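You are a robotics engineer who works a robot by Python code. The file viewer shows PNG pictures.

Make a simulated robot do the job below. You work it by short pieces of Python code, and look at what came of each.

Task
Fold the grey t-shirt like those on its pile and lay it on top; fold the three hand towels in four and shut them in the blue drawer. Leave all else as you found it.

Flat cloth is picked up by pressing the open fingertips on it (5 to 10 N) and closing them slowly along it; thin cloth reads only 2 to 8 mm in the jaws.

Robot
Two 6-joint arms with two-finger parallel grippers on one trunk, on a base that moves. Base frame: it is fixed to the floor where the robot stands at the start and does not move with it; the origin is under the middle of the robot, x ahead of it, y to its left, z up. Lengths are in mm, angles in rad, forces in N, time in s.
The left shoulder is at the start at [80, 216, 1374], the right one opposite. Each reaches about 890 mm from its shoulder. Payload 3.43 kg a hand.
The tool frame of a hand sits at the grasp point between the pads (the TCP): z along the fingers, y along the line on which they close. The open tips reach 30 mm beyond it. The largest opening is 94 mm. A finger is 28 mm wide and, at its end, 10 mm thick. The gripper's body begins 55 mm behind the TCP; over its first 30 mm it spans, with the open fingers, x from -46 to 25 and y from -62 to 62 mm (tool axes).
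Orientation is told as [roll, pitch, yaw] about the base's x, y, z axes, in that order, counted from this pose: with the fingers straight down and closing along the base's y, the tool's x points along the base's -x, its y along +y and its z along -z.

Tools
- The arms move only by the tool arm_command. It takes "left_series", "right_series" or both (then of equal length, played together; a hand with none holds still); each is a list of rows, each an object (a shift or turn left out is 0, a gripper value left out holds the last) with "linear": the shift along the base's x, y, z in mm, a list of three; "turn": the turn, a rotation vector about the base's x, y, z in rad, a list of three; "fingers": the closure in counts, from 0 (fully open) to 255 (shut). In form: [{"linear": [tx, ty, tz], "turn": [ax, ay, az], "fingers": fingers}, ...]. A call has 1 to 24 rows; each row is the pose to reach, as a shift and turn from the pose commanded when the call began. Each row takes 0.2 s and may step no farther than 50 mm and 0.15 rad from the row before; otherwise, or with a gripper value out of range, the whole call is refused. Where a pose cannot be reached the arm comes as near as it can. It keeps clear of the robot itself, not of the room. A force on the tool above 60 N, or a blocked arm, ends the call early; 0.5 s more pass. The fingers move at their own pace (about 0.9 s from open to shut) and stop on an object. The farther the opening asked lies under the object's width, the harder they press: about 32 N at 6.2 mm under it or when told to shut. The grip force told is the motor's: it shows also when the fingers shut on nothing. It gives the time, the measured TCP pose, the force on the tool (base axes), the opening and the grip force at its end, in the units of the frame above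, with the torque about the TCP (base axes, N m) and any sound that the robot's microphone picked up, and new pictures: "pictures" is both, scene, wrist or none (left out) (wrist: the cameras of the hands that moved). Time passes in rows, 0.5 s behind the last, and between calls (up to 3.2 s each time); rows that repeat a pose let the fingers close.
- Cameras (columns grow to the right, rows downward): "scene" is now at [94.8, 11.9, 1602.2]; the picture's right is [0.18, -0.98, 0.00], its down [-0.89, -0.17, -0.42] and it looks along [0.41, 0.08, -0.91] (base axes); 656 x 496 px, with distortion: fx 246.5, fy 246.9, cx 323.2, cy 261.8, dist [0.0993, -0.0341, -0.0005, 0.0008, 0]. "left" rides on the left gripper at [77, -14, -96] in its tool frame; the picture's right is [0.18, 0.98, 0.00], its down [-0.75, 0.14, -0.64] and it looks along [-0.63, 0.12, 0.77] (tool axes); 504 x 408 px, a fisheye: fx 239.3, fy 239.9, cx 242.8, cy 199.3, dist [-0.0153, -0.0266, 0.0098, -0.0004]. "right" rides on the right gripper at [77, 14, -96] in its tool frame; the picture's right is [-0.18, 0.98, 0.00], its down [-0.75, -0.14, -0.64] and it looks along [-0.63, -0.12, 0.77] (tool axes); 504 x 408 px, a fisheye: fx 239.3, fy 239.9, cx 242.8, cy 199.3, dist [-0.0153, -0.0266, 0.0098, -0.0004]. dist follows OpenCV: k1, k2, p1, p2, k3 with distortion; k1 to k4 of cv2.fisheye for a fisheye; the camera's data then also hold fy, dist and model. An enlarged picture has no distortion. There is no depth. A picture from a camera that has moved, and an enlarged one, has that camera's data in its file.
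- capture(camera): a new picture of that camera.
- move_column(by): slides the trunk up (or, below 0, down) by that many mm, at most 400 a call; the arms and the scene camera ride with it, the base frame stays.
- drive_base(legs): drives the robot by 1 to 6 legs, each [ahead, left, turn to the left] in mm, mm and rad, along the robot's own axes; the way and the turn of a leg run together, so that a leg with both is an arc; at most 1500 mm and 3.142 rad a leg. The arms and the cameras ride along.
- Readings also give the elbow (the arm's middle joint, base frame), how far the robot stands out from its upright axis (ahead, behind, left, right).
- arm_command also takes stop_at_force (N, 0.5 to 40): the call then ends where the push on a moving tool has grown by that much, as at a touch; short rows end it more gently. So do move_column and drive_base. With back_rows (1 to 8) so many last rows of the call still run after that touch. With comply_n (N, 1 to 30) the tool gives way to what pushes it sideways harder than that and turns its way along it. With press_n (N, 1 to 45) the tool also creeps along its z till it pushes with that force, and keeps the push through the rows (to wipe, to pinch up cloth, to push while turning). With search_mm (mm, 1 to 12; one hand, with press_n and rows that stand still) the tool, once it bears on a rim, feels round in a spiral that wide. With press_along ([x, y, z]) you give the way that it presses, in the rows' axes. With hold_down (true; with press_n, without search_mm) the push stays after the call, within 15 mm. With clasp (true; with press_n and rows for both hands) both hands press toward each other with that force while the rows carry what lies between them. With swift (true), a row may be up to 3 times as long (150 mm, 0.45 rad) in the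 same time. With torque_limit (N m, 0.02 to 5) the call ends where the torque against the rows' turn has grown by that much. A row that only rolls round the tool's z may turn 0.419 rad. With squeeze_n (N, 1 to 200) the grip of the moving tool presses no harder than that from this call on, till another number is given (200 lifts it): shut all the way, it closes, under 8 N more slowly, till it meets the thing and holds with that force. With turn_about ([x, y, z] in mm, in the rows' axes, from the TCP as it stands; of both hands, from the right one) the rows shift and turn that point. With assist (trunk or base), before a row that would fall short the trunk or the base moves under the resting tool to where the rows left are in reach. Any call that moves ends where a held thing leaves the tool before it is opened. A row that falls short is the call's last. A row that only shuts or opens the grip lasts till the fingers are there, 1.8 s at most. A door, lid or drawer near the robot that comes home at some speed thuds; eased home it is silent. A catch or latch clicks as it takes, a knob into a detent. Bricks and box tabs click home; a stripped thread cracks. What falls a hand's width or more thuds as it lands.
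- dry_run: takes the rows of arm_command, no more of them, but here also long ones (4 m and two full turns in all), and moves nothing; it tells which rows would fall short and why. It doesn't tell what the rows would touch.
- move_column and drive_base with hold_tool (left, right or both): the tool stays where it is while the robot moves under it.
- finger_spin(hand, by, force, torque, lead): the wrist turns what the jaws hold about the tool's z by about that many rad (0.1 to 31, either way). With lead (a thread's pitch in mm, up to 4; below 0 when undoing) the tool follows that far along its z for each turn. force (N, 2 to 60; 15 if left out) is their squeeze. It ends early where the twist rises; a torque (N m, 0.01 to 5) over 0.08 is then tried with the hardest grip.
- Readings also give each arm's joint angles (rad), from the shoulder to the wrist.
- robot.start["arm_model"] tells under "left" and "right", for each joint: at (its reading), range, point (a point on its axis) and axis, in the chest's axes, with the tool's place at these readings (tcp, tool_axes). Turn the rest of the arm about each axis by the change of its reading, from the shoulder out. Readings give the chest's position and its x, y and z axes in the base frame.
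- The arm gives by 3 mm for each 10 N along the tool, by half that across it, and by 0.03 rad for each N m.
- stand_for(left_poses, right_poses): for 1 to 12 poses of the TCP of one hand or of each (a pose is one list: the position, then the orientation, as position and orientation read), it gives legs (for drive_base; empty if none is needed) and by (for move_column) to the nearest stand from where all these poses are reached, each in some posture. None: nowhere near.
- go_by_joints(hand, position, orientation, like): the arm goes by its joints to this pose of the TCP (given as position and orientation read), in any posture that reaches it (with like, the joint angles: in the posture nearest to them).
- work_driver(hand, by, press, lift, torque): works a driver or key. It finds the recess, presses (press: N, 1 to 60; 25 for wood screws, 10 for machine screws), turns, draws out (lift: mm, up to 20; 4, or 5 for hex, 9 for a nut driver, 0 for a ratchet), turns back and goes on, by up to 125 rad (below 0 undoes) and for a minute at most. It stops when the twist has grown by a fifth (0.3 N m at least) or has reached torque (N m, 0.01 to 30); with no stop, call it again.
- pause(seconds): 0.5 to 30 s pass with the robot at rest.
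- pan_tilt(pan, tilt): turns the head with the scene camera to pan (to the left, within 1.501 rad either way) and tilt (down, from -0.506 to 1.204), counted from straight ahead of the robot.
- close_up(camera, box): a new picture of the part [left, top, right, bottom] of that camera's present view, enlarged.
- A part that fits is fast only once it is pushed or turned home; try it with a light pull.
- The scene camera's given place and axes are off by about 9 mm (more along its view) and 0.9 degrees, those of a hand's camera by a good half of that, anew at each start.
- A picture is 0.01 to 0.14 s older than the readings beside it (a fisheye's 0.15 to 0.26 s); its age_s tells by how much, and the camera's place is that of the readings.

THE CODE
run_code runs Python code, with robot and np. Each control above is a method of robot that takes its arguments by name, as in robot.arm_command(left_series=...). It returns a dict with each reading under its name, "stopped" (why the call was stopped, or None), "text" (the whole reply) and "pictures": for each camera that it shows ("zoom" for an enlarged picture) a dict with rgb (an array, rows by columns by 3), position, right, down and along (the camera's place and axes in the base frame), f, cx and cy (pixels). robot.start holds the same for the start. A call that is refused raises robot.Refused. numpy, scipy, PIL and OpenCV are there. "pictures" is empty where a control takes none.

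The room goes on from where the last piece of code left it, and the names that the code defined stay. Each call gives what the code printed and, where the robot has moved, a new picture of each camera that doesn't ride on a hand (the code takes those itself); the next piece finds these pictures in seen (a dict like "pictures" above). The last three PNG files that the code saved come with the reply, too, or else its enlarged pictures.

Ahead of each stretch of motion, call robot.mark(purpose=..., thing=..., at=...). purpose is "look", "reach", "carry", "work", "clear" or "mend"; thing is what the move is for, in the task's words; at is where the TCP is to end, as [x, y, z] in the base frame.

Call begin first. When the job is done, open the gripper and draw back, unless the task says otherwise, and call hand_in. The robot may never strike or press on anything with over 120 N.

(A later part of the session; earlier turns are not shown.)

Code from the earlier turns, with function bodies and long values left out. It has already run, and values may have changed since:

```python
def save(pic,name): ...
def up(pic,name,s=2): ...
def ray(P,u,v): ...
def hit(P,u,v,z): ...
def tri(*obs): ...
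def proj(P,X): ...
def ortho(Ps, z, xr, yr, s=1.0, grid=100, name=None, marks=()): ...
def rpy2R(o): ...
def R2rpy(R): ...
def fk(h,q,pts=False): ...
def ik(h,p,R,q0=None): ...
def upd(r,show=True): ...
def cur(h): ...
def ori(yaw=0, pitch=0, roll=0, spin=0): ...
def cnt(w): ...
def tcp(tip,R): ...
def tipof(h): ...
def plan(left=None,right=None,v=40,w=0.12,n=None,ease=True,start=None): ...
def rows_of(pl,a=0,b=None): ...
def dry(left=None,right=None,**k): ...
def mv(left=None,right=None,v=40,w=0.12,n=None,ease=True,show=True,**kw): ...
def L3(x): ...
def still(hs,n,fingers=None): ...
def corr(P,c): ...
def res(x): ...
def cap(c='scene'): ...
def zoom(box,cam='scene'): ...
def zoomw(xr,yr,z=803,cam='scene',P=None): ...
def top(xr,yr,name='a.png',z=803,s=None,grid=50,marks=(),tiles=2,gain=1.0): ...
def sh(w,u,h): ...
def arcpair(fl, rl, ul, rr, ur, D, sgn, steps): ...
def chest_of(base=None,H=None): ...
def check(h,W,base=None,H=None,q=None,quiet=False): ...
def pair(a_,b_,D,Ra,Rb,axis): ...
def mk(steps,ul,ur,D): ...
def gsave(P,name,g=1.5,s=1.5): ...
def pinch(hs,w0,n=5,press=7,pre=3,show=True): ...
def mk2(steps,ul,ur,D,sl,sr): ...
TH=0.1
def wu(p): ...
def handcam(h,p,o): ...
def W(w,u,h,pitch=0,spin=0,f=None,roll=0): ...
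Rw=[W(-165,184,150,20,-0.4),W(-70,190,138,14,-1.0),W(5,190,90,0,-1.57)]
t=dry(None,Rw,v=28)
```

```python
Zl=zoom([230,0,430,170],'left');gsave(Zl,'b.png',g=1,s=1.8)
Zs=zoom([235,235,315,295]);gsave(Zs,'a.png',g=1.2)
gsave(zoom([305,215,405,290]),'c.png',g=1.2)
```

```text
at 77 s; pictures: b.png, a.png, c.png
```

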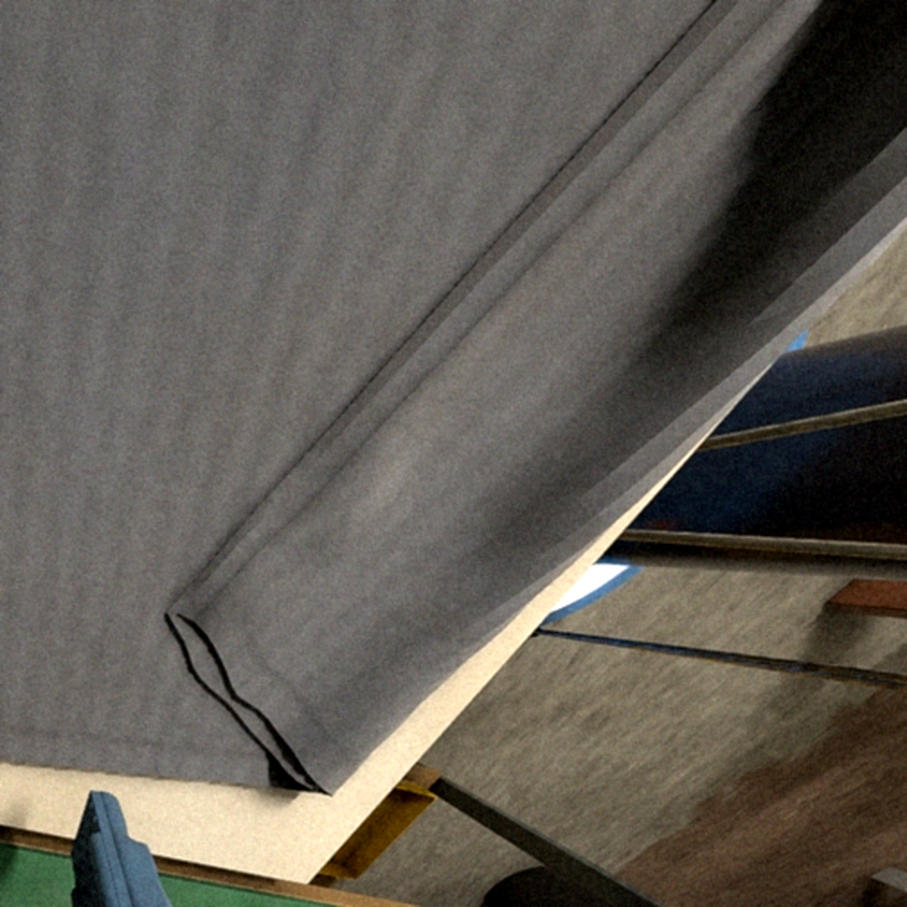

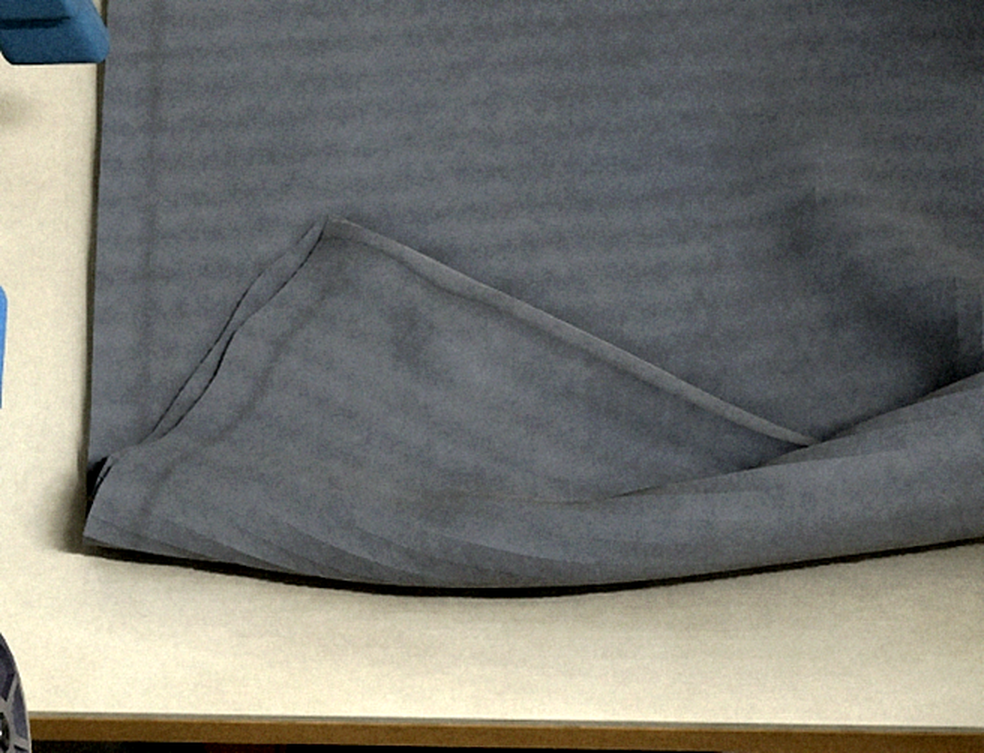

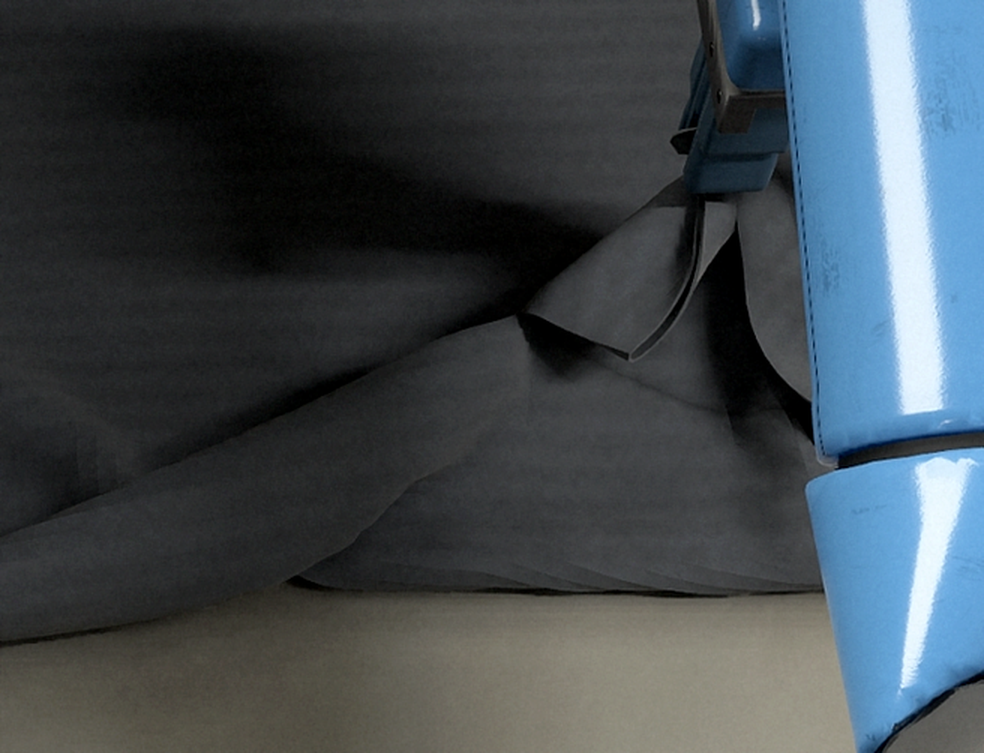

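```python
for nm,(u1,v1),(u2,v2) in [('corner low',(323,221),(166,614)),('corner top',(325,228),(181,614)),('fold end',(83,540),(331,793)),('hem base',(88,463),(272,785)),('neck',(232,333),(232,697))]:
    print(nm,tri((Zs,u1/1.5,v1/1.5),(Zl,u2/1.8,v2/1.8)))
for u,v in [(330,218),(450,268),(600,340),(812,442)]:
    o,d=ray(Zs,u/1.5,v/1.5)
    # intersect with plane through the left camera and the seam's image line
    o2,d1=ray(Zl,170/1.8,610/1.8);_,d2=ray(Zl,715/1.8,0);n=np.cross(d1,d2);t_=((o2-o)@n)/(d@n);print((o+t_*d).round(1))
```

```text
corner low (array([584.8, 851.5, 805.4]), [1.5, 1.5])
corner top (array([580.4, 849.4, 809.2]), [1.3, 1.3])
fold end (array([471.8, 895.8, 817.6]), [1.5, 1.5])
hem base (array([498.2, 902.3, 811. ]), [1.3, 1.3])
neck (array([543. , 870.4, 810.1]), [0.8, 0.8])
[585.6 851.1 805.4]
[569.5 811.5 808.7]
[548.7 763.8 808.9]
[520.2 698.4 809. ]
at 77 s; pictures: none, as the robot has not moved
```

```python
nn_=np.array([0.92,-0.39,0]);Rg=ori(1.17)
g=np.array([561.8,834.8,835.5])
robot.mark(purpose='mend',thing='grey t-shirt, take the flap corner at the hem',at=L3(g))
mv([(g+[4,4,25],Rg,cnt(43)),(g,Rg)],v=25)
upd(robot.pause(seconds=0.5))
gsave(zoom([130,60,350,240],'left'),'a.png',g=1,s=1.8)
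```

```text
t=78.7 stop=None base=[58.5, 591.2, 0.076] chest=[58.2, 588.6, 1374.1]
 left: p=[561.6, 835.2, 836.0] o=[-0.002, -0.007, 1.173] F=[0.0, 1.0, 2.2] w=42.6 g=0.0 q=[-0.021, 0.234, 0.0, 1.485, -0.005, -1.716, 1.117]
 right: p=[650.7, 438.4, 923.5] o=[-0.002, -0.005, -1.469] F=[0.0, 0.6, -0.1] w=5.4 g=31.4 q=[-0.044, 0.44, 0.0, 1.459, -0.005, -1.899, 1.588]
 left joints allow a turn about the tool's z of: [4.014, -1.745]
t=79.2 stop=None base=[58.5, 591.2, 0.076] chest=[58.2, 588.5, 1374.1]
 left: p=[561.5, 835.2, 836.0] o=[-0.002, -0.007, 1.173] F=[-0.1, 0.8, 2.1] w=42.6 g=0.1 q=[-0.019, 0.234, 0.0, 1.487, -0.005, -1.716, 1.117]
 right: p=[650.7, 438.4, 923.4] o=[-0.002, -0.005, -1.469] F=[-0.1, 0.5, -0.2] w=5.4 g=31.8 q=[-0.044, 0.44, 0.0, 1.459, -0.005, -1.899, 1.588]
 left_mean force: [0.04, 0.99, 2.08]
 right_mean force: [-0.04, 0.52, -0.12]
at 79 s; pictures: scene, a.png
```

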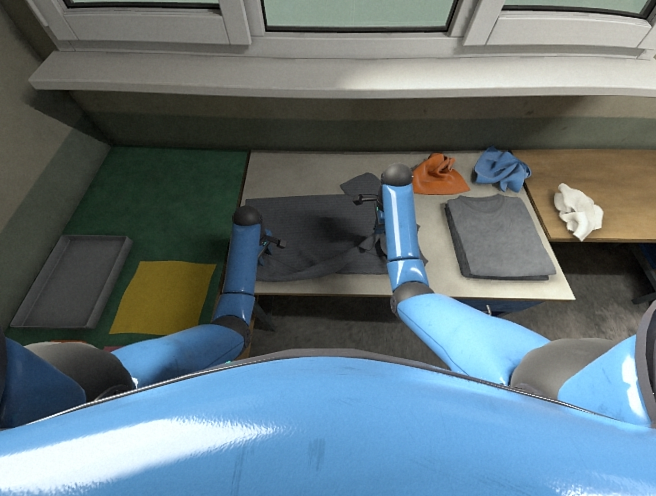

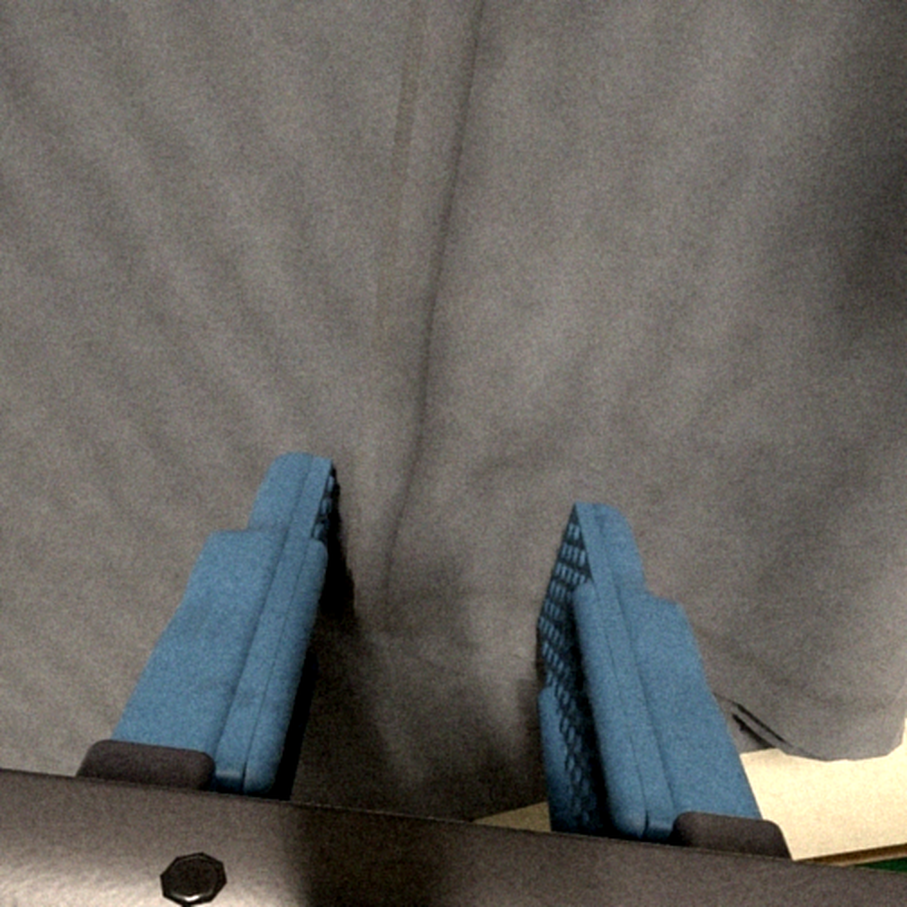

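```python
rows=[]
for wv in (43,34,25,16,8,0,0,0):
    s_=(43-max(wv,4))/2
    rows.append({'linear':L3(-nn_*s_+[0,0,-0.9]),'fingers':cnt(wv)})
upd(robot.arm_command(left_series=rows))
gsave(zoom([130,60,350,240],'left'),'a.png',g=1,s=1.8)
```

```text
t=80.9 stop=None base=[58.5, 591.2, 0.076] chest=[58.1, 588.4, 1374.1]
 left: p=[543.4, 842.3, 835.1] o=[-0.004, -0.002, 1.173] F=[1.3, 0.0, 3.3] w=3.9 g=9.9 q=[0.002, 0.185, 0.0, 1.55, 0.002, -1.731, 1.094]
 right: p=[650.6, 438.3, 923.5] o=[-0.002, -0.005, -1.469] F=[-0.1, 0.5, -0.1] w=5.4 g=32.5 q=[-0.044, 0.44, 0.0, 1.459, -0.005, -1.899, 1.588]
 left_mean force: [1.33, 0.04, 3.29]
 right_mean force: [0.0, 0.51, -0.13]
 left joints allow a turn about the tool's z of: [4.014, -1.92]
at 81 s; pictures: scene, a.png
```

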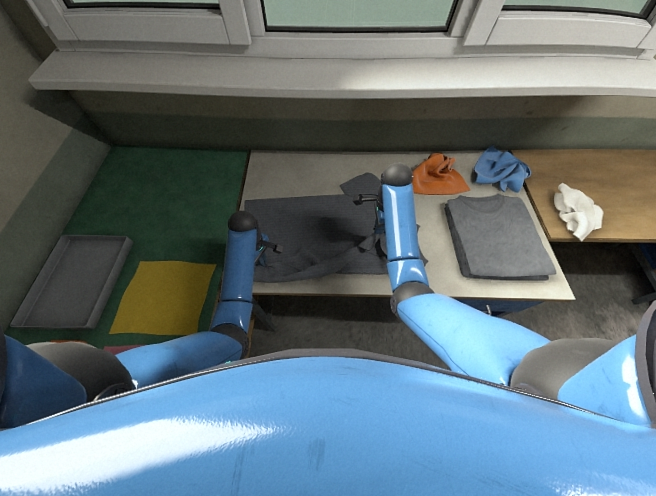

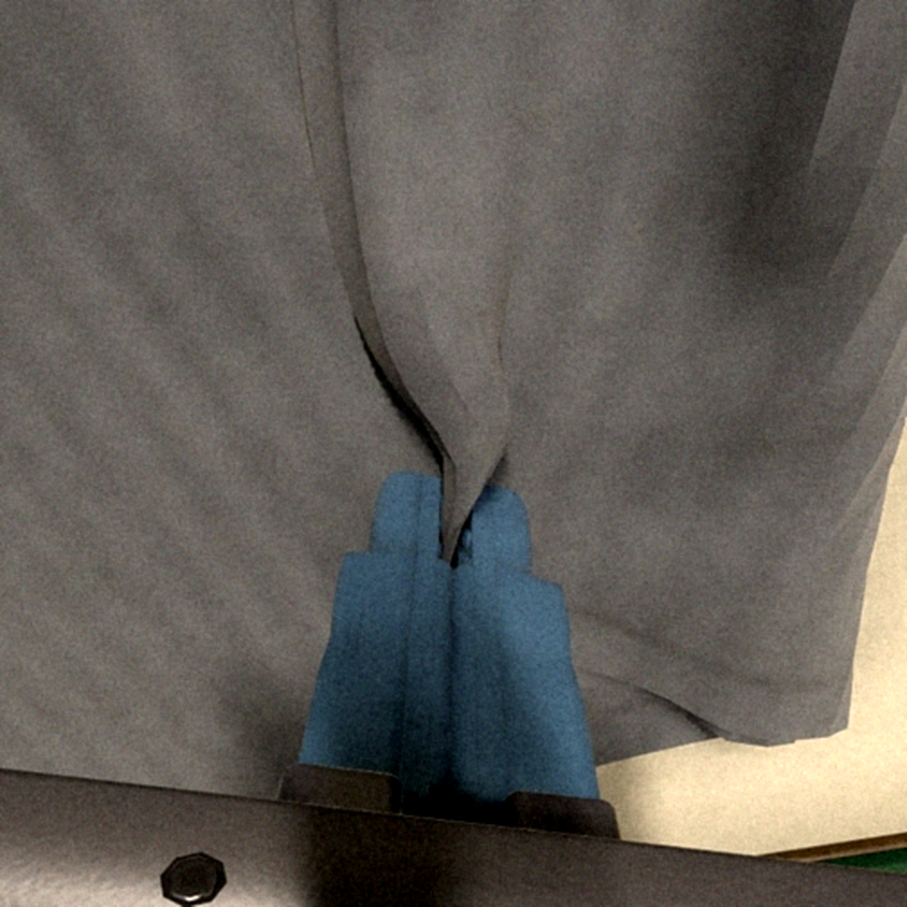

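```python
print(wu(tipof('left')),wu(tipof('right')))
Lw=[W(-78,620,30,0,1.2),W(-115,655,58,0,1.45),W(-160,674,66,0,np.pi/2)]
Rw=[W(-25,188,112,6,-1.57),W(-100,186,152,16,-1.57),W(-195,184,165,23,-1.57)]
print([np.linalg.norm((a_[0]+30*a_[1][:,2])-(b_[0]+30*b_[1][:,2])).round() for a_,b_ in zip(Lw,Rw)])
t=dry(Lw,Rw,v=26)
if 'every row' in t:
    robot.mark(purpose='mend',thing='grey t-shirt, stretch the near flap',at=L3(Lw[-1][0]))
    mv(Lw,Rw,v=26)
    gsave(cap('left'),'b.png',g=1,s=2);gsave(cap('right'),'c.png',g=1,s=2)
    Ps=top((350,1100),(150,1050),'a.png',gain=1.4,marks=[sh(-133,u,0) for u in range(0,720,50)])
```

```text
[-63.1 603.1   3.1] [  3.1 190.3  91.5]
[np.float64(443.0), np.float64(479.0), np.float64(501.0)]
11 rows: every row is in reach
t=83.6 stop=None base=[58.5, 591.2, 0.076] chest=[58.1, 588.5, 1374.1]
 left: p=[440.5, 903.3, 897.7] o=[-0.002, -0.002, 1.67] F=[1.6, 0.7, -0.3] w=3.9 g=10.0 q=[0.209, -0.03, 0.0, 2.009, -0.002, -1.977, 1.386]
 right: p=[442.6, 410.4, 995.1] o=[0.396, 0.007, -1.475] F=[1.2, 0.7, -0.2] w=5.1 g=31.7 q=[-0.028, -0.267, 0.0, 2.513, 0.003, -1.848, 1.583]
 left joints allow a turn about the tool's z of: [4.363, -1.571]
 right joints allow a turn about the tool's z of: [1.396, -4.538]
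at 84 s; pictures: scene, b.png, c.png, a.png
```

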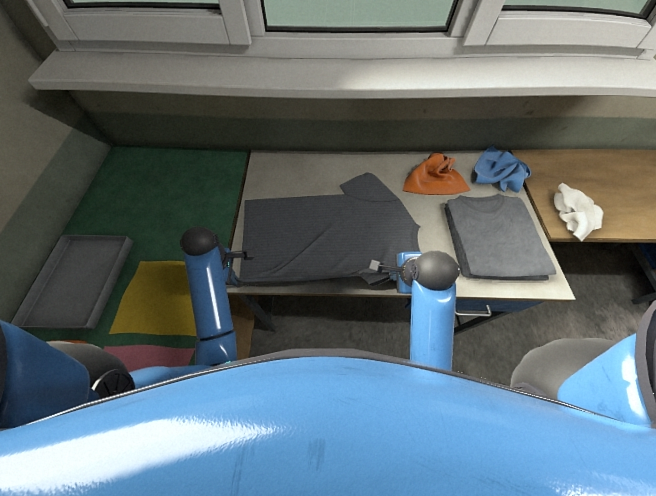

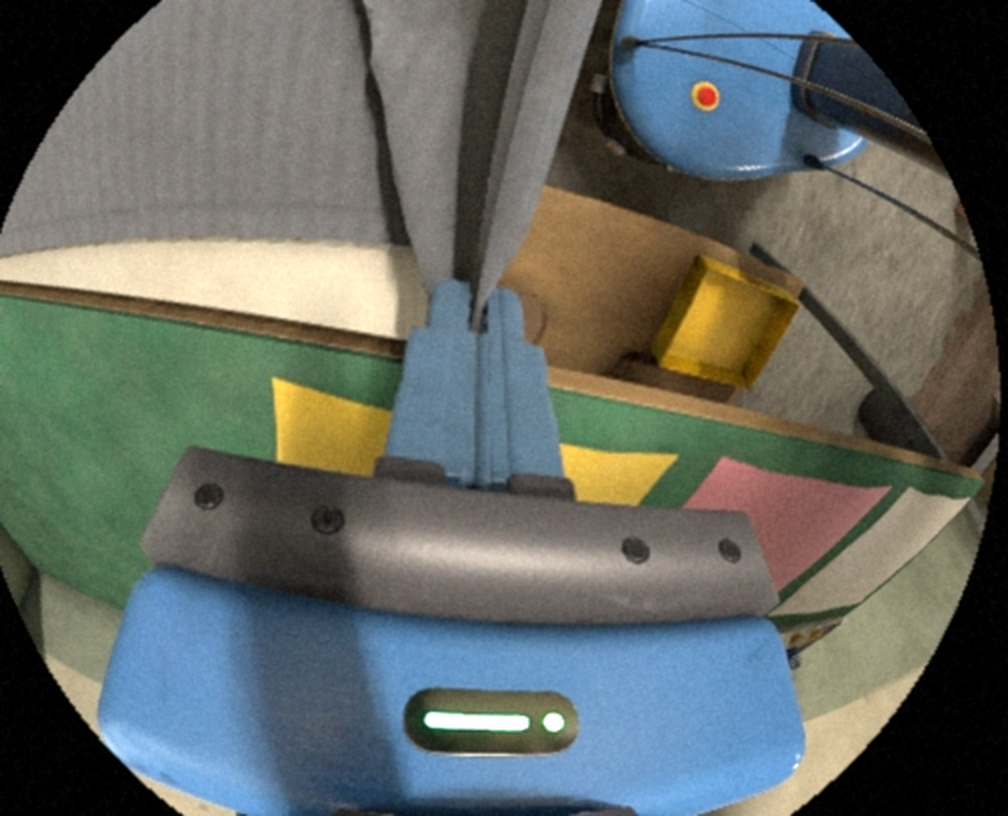

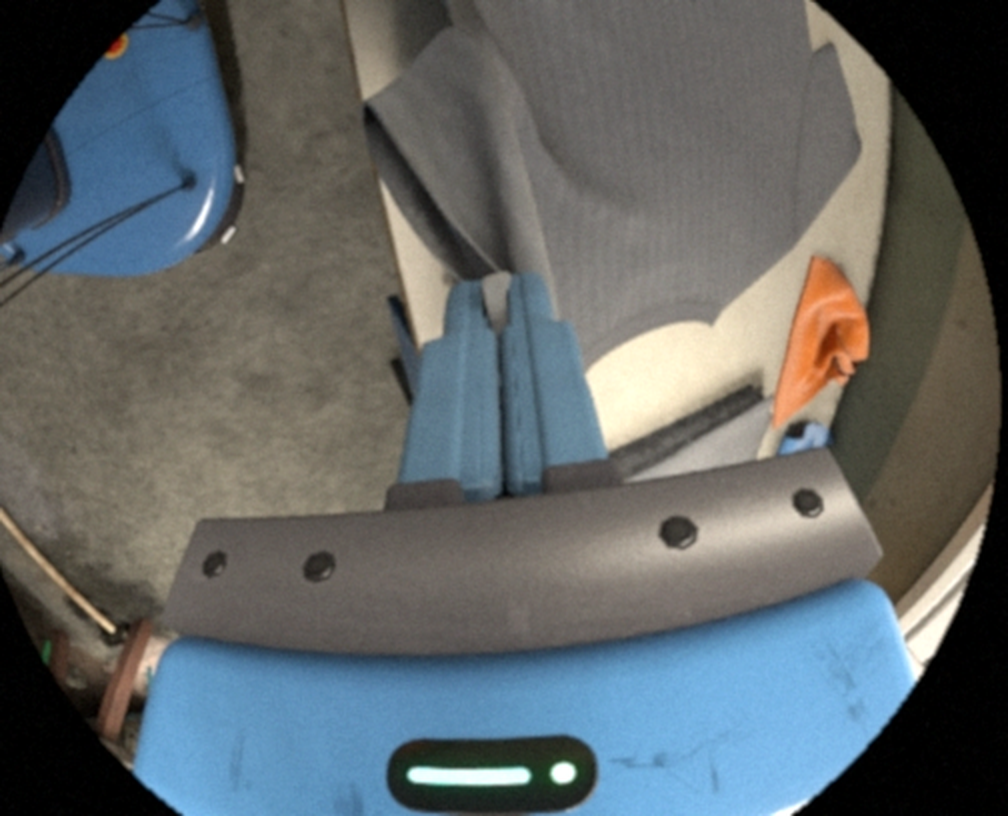

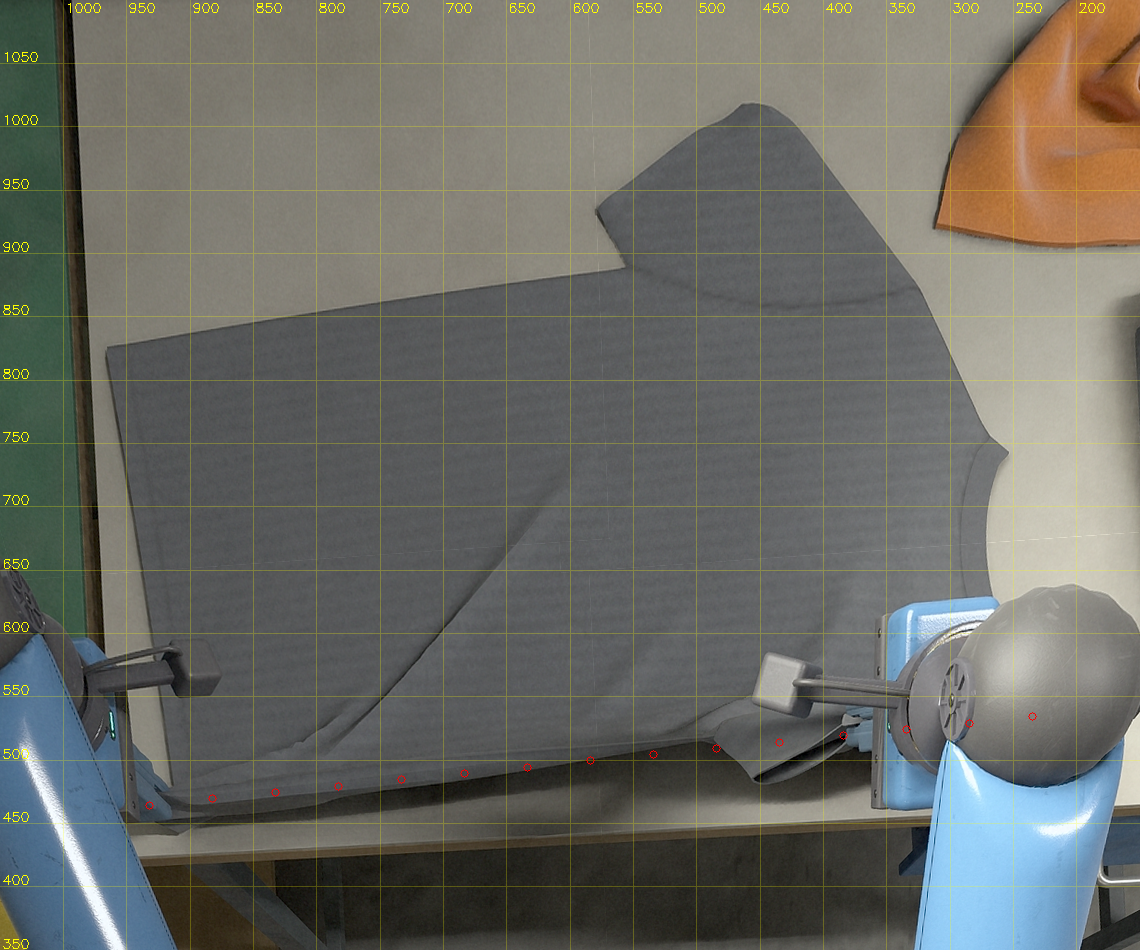

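```python
Lw=[W(-130,672,64,0,np.pi/2),W(-102,670,47,0,np.pi/2),W(-84,668,24,0,np.pi/2)]
Rw=[W(-125,184,148,16,-1.7),W(-55,186,118,8,-2.0),W(-2,188,62,0,-2.3)]
print([np.linalg.norm((a_[0]+30*a_[1][:,2])-(b_[0]+30*b_[1][:,2])).round() for a_,b_ in zip(Lw,Rw)])
t=dry(Lw,Rw,v=26)
if 'every row' in t:
    robot.mark(purpose='work',thing='grey t-shirt, fold the near side in',at=L3(Lw[-1][0]))
    mv(Lw,Rw,v=26)
    gsave(cap('left'),'b.png',g=1,s=2);gsave(cap('right'),'c.png',g=1,s=2)
    Ps=top((400,850),(200,1000),'a.png',gain=1.4,marks=[sh(-133,u,0) for u in range(0,720,50)])
```

```text
[np.float64(495.0), np.float64(491.0), np.float64(488.0)]
11 rows: every row is in reach
t=86.6 stop=None base=[58.5, 591.2, 0.076] chest=[58.2, 588.4, 1374.1]
 left: p=[516.0, 904.8, 855.6] o=[-0.002, -0.004, 1.67] F=[1.1, -0.2, 0.2] w=3.9 g=9.8 q=[0.161, 0.143, 0.0, 1.669, -0.002, -1.81, 1.433]
 right: p=[645.7, 435.5, 893.1] o=[0.005, -0.002, -2.197] F=[-1.0, 1.3, 0.7] w=5.1 g=32.1 q=[-0.04, 0.407, 0.0, 1.414, -0.005, -1.817, 2.311]
 left joints allow a turn about the tool's z of: [4.363, -1.571]
 right joints allow a turn about the tool's z of: [0.698, -5.236]
at 87 s; pictures: scene, b.png, c.png, a.png
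```

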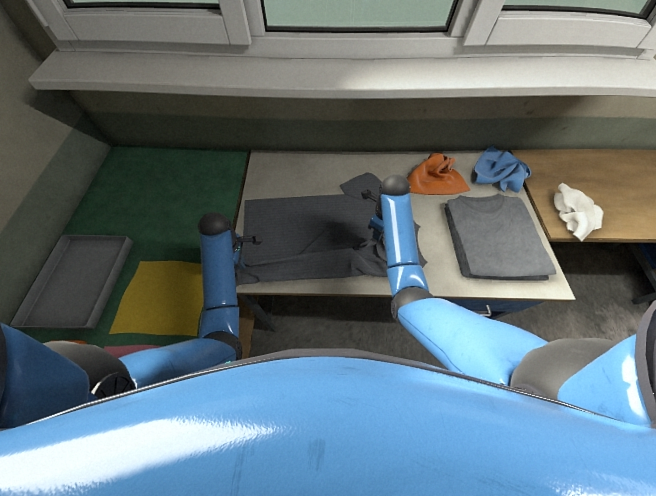

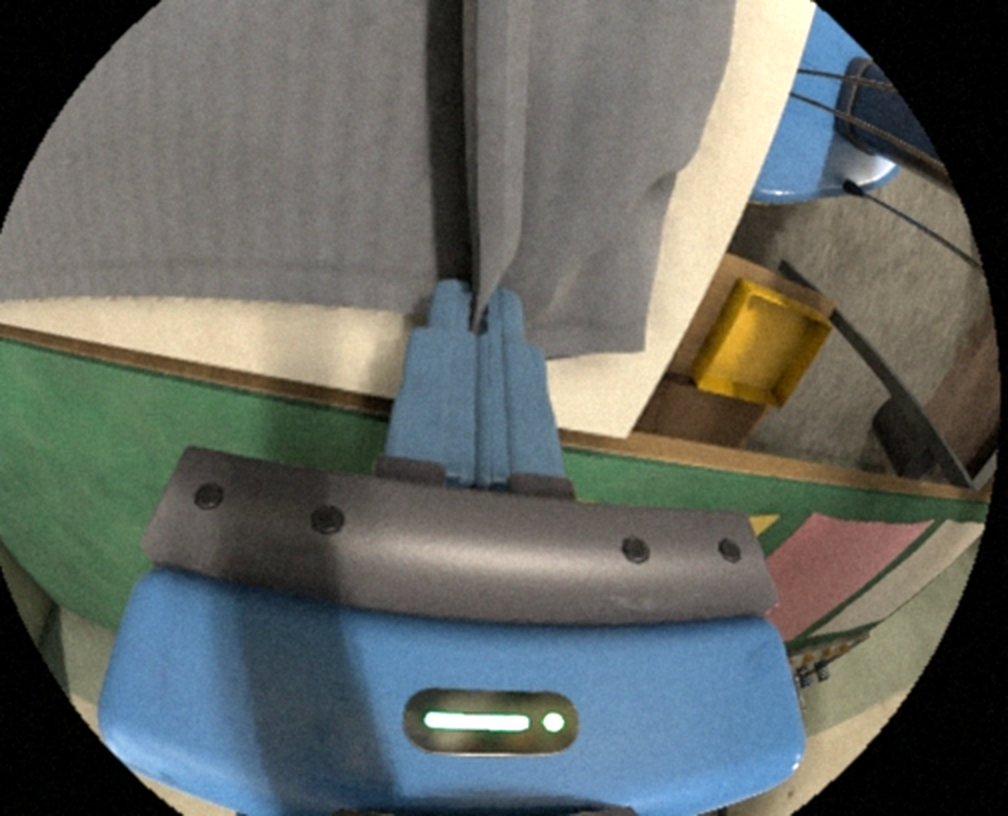

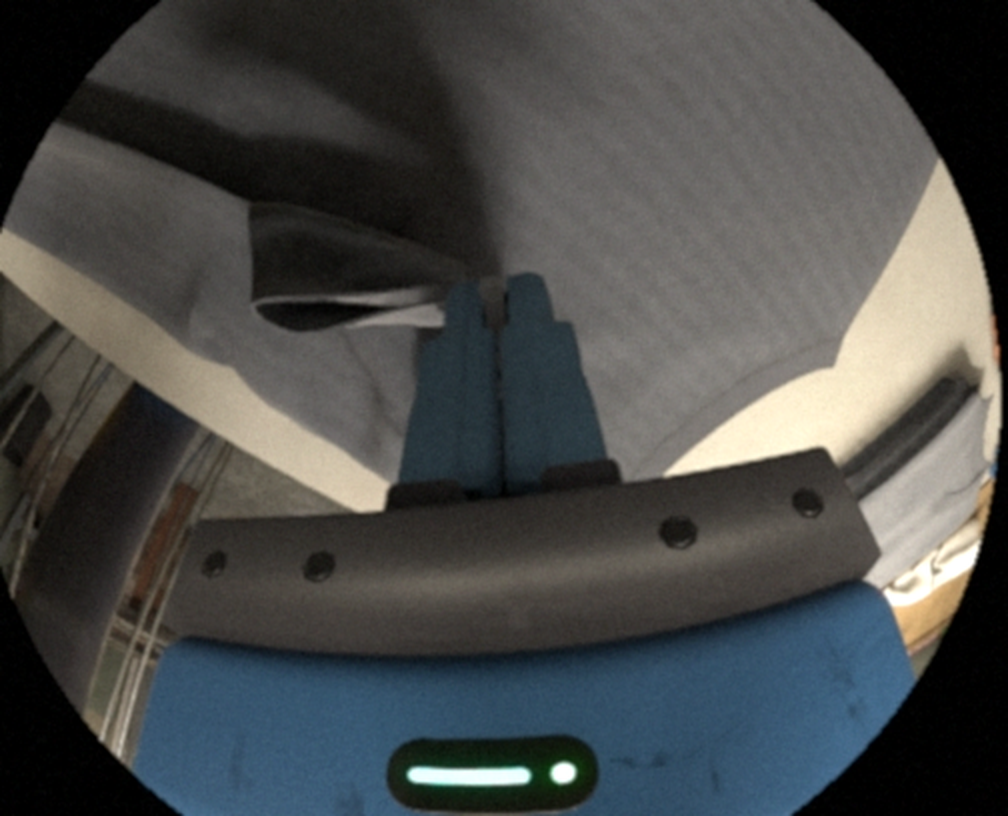

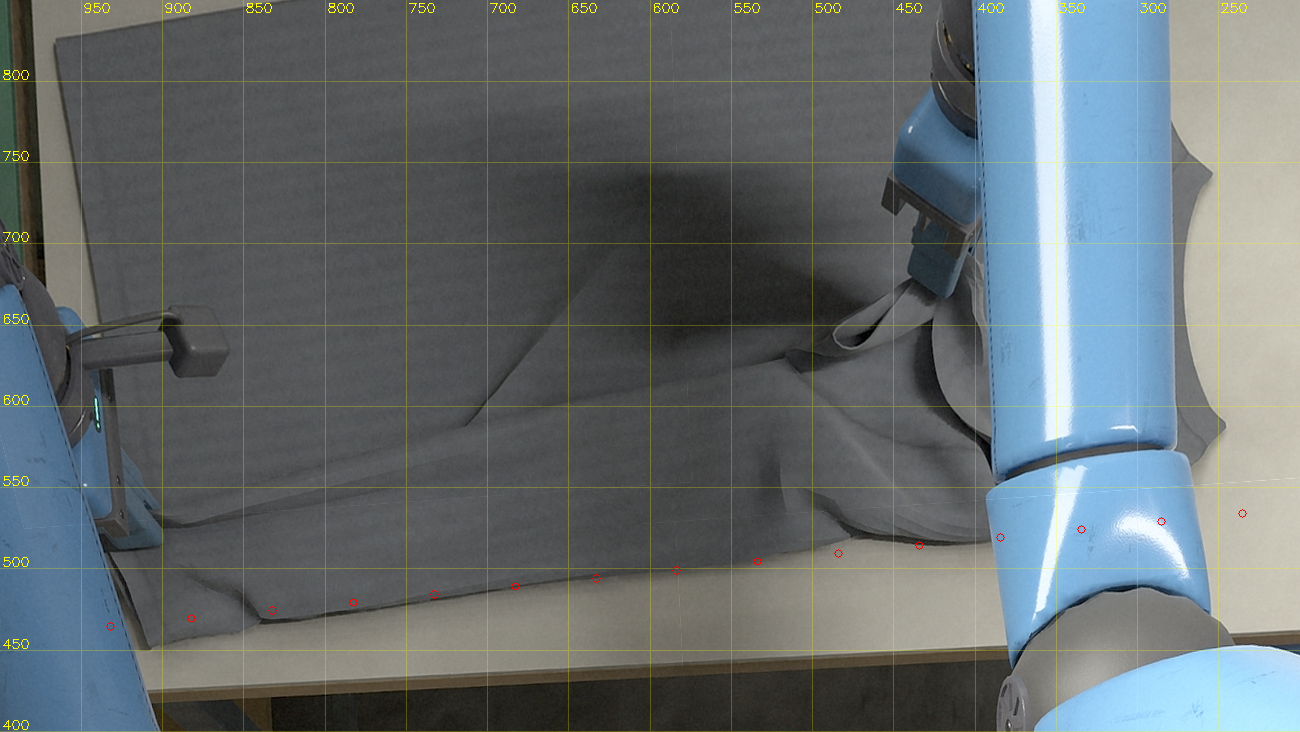

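```python
Lw=[W(-78,666,10,-8,np.pi/2)]
Rw=[W(42,184,26,0,-2.3)]
t=dry(Lw,Rw,v=18)
if 'every row' in t:
    mv(Lw,Rw,v=18)
    gsave(cap('right'),'c.png',g=1,s=2)
    Ps=top((400,850),(200,1000),'a.png',gain=1.4,marks=[sh(-133,u,0) for u in range(0,720,50)])
```

```text
5 rows: every row is in reach
t=88.1 stop=None base=[58.5, 591.2, 0.076] chest=[57.9, 588.5, 1374.1]
 left: p=[526.0, 903.8, 841.6] o=[0.14, 0.003, 1.668] F=[0.4, 0.0, 1.0] w=3.9 g=9.9 q=[0.147, 0.248, 0.0, 1.48, -0.014, -1.866, 1.443]
 right: p=[689.8, 436.7, 858.5] o=[0.005, -0.002, -2.197] F=[0.2, 1.9, 1.3] w=5.1 g=31.6 q=[-0.031, 0.545, 0.0, 1.082, -0.005, -1.623, 2.304]
 left joints allow a turn about the tool's z of: [4.363, -1.571]
 right joints allow a turn about the tool's z of: [0.698, -5.236]
at 88 s; pictures: scene, c.png, a.png
```

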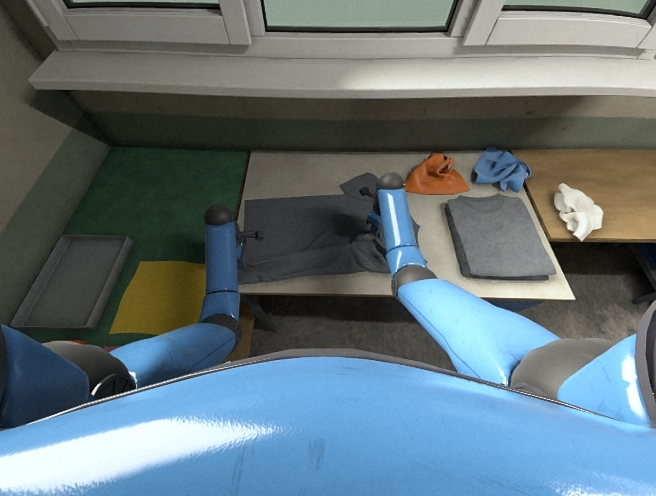

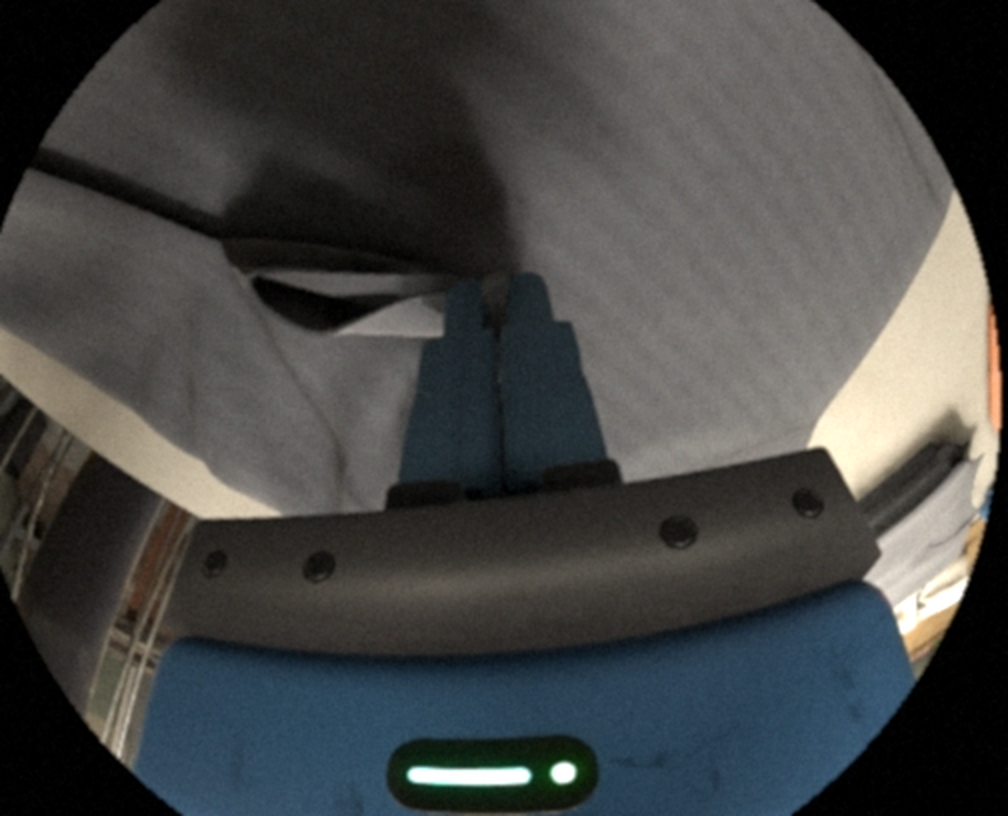

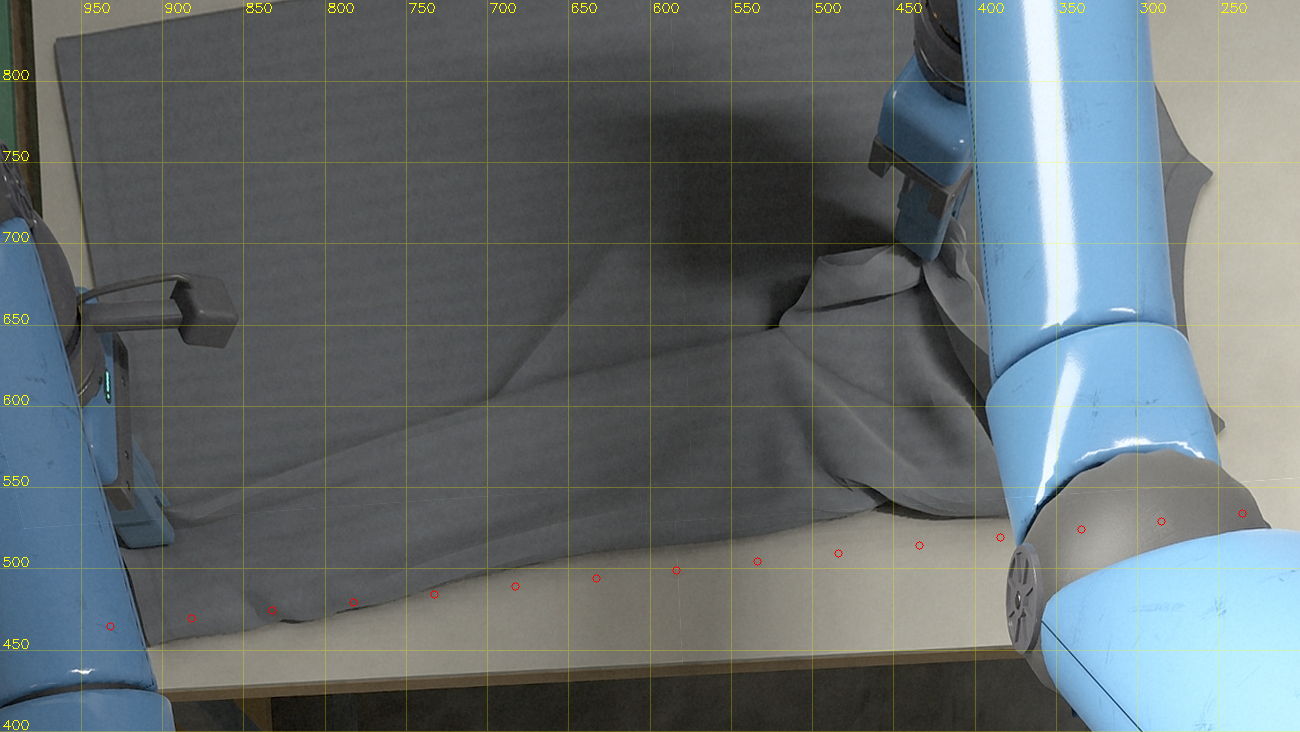

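```python
Lw=[W(-88,668,28,0,np.pi/2),W(-108,670,48,0,np.pi/2),W(-90,668,28,0,np.pi/2),W(-80,667,10,-6,np.pi/2)]
Rw=[W(-15,184,85,2,-2.2),W(-105,184,140,14,-1.9),W(-45,186,90,3,-1.8),W(-2,187,28,0,-1.8)]
t=dry(Lw,Rw,v=28)
if 'every row' in t:
    robot.mark(purpose='mend',thing='grey t-shirt, roll the near fold back to its line',at=L3(Rw[-1][0]))
    mv(Lw,Rw,v=28)
    gsave(cap('right'),'c.png',g=1,s=2)
    Ps=top((400,850),(200,1000),'a.png',gain=1.4,marks=[sh(-133,u,0) for u in range(0,720,50)])
```

```text
15 rows: every row is in reach
t=91.8 stop=None base=[58.5, 591.2, 0.076] chest=[58.2, 588.6, 1374.1]
 left: p=[523.9, 904.1, 841.9] o=[0.11, 0.004, 1.672] F=[1.4, 0.6, 1.6] w=3.9 g=9.4 q=[0.15, 0.223, 0.0, 1.517, -0.01, -1.848, 1.445]
 right: p=[646.6, 433.4, 859.6] o=[0.0, 0.005, -1.703] F=[-0.9, 0.1, -0.1] w=5.1 g=32.1 q=[-0.031, 0.401, 0.0, 1.318, 0.005, -1.717, 1.812]
 left joints allow a turn about the tool's z of: [4.363, -1.571]
 right joints allow a turn about the tool's z of: [1.047, -4.712]
at 92 s; pictures: scene, c.png, a.png
```

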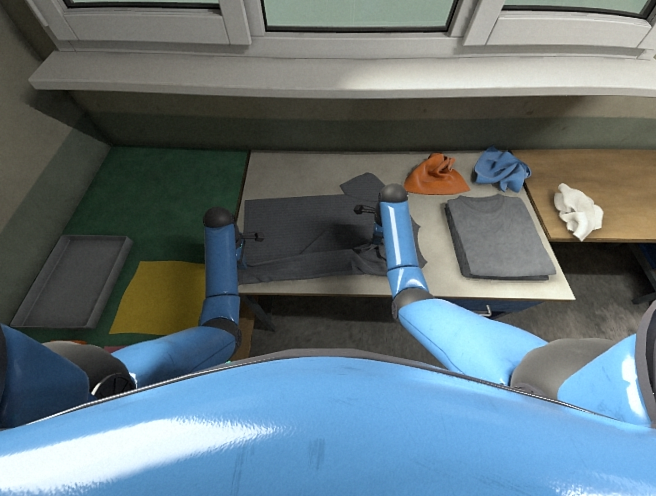

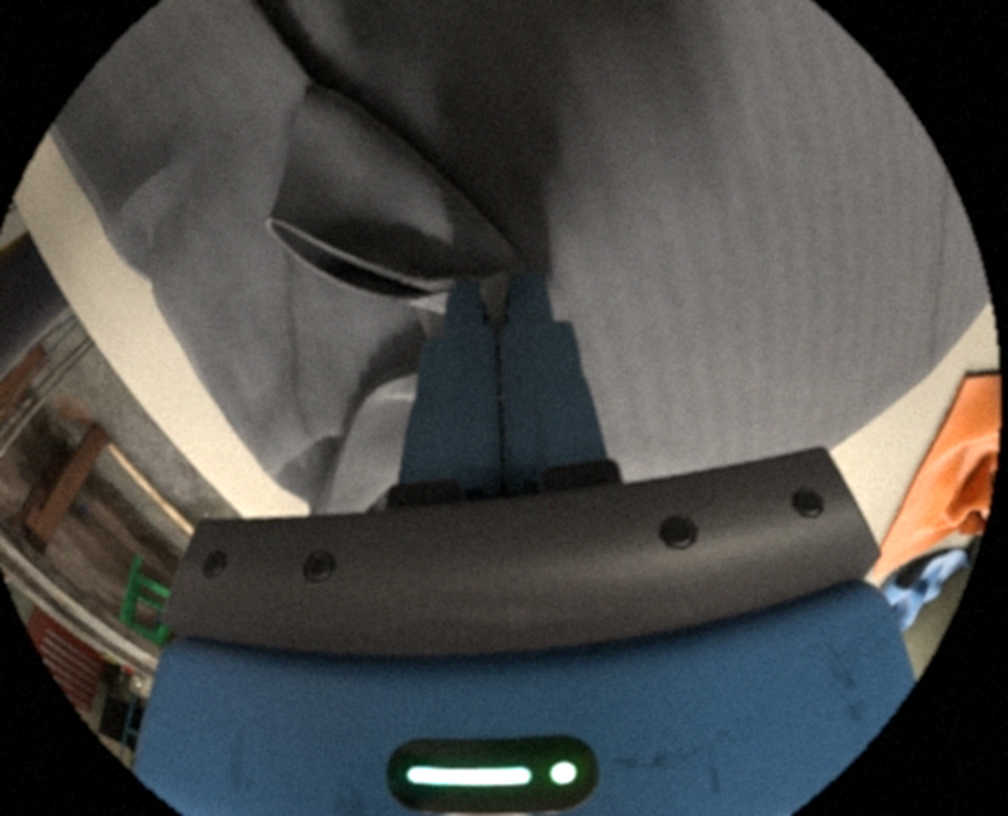

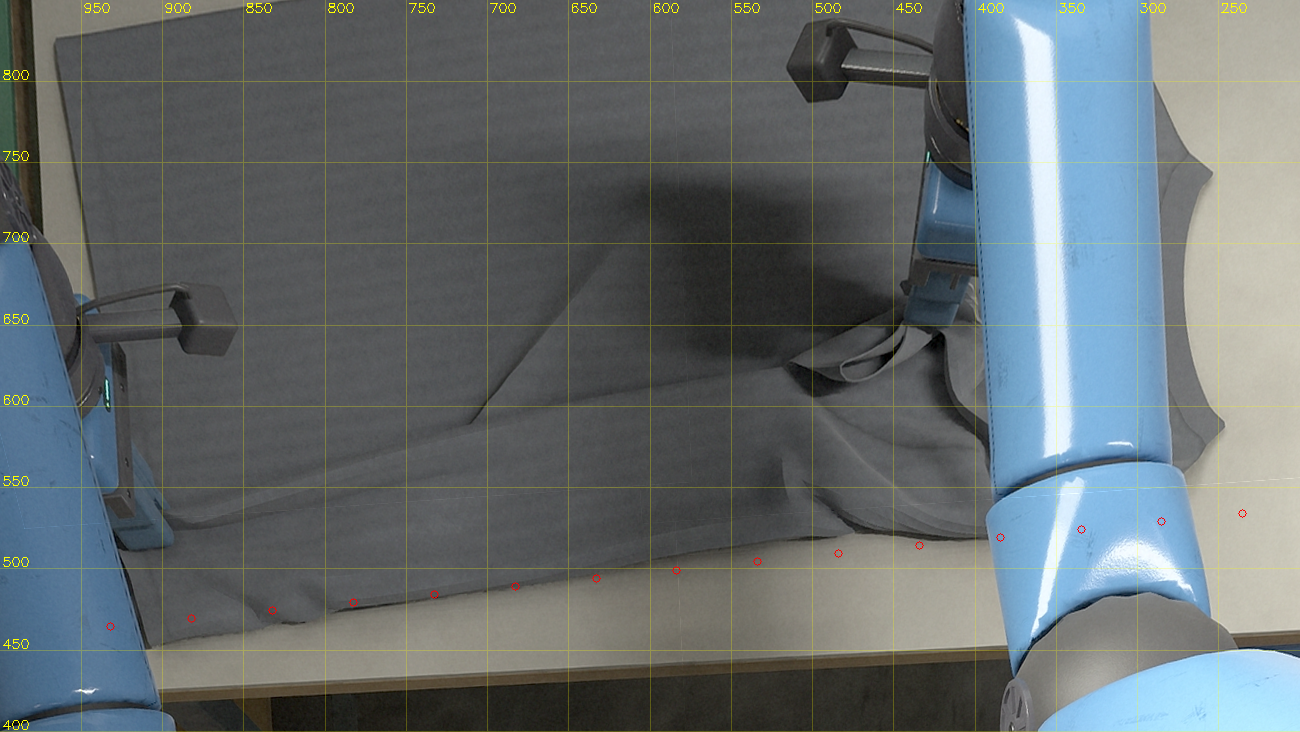

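```python
robot.mark(purpose='clear',thing='grey t-shirt, let go of the near side',at=L3(sh(60,668,100)))
upd(robot.arm_command(left_series=[{'linear':[0,0,0],'fingers':cnt(16)}],right_series=[{'linear':[0,0,0],'fingers':cnt(18)}]),False)
Lw=[W(-62,668,13,0,np.pi/2,cnt(44)),W(-25,670,16,0,np.pi/2),W(20,670,40,0,np.pi/2),W(55,672,75,0,np.pi/2)]
Rw=[W(14,187,26,0,-1.75,cnt(46)),W(50,187,26,0,-1.65),W(72,190,50,0,-1.57),W(75,195,85,0,-1.57)]
t=dry(Lw,Rw,v=24)
if 'every row' in t:
    mv(Lw,Rw,v=24)
    gsave(cap('right'),'c.png',g=1,s=2);gsave(cap('left'),'b.png',g=1,s=2)
    Ps=top((400,1050),(200,1000),'a.png',gain=1.4,marks=[sh(-133,u,0) for u in range(0,720,50)])
```

```text
9 rows: every row is in reach
t=95.2 stop=None base=[58.5, 591.2, 0.076] chest=[58.2, 588.6, 1374.1]
 left: p=[654.6, 922.1, 907.3] o=[0.003, -0.004, 1.672] F=[1.2, 0.6, 1.2] w=43.8 g=0.0 q=[0.131, 0.571, 0.0, 1.19, -0.003, -1.765, 1.464]
 right: p=[722.1, 450.4, 916.2] o=[0.004, -0.003, -1.473] F=[0.9, 0.3, -1.4] w=46.2 g=0.1 q=[-0.049, 0.663, 0.0, 1.056, -0.003, -1.716, 1.597]
 left joints allow a turn about the tool's z of: [4.363, -1.396]
 right joints allow a turn about the tool's z of: [1.396, -4.538]
at 95 s; pictures: scene, c.png, b.png, a.png
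```

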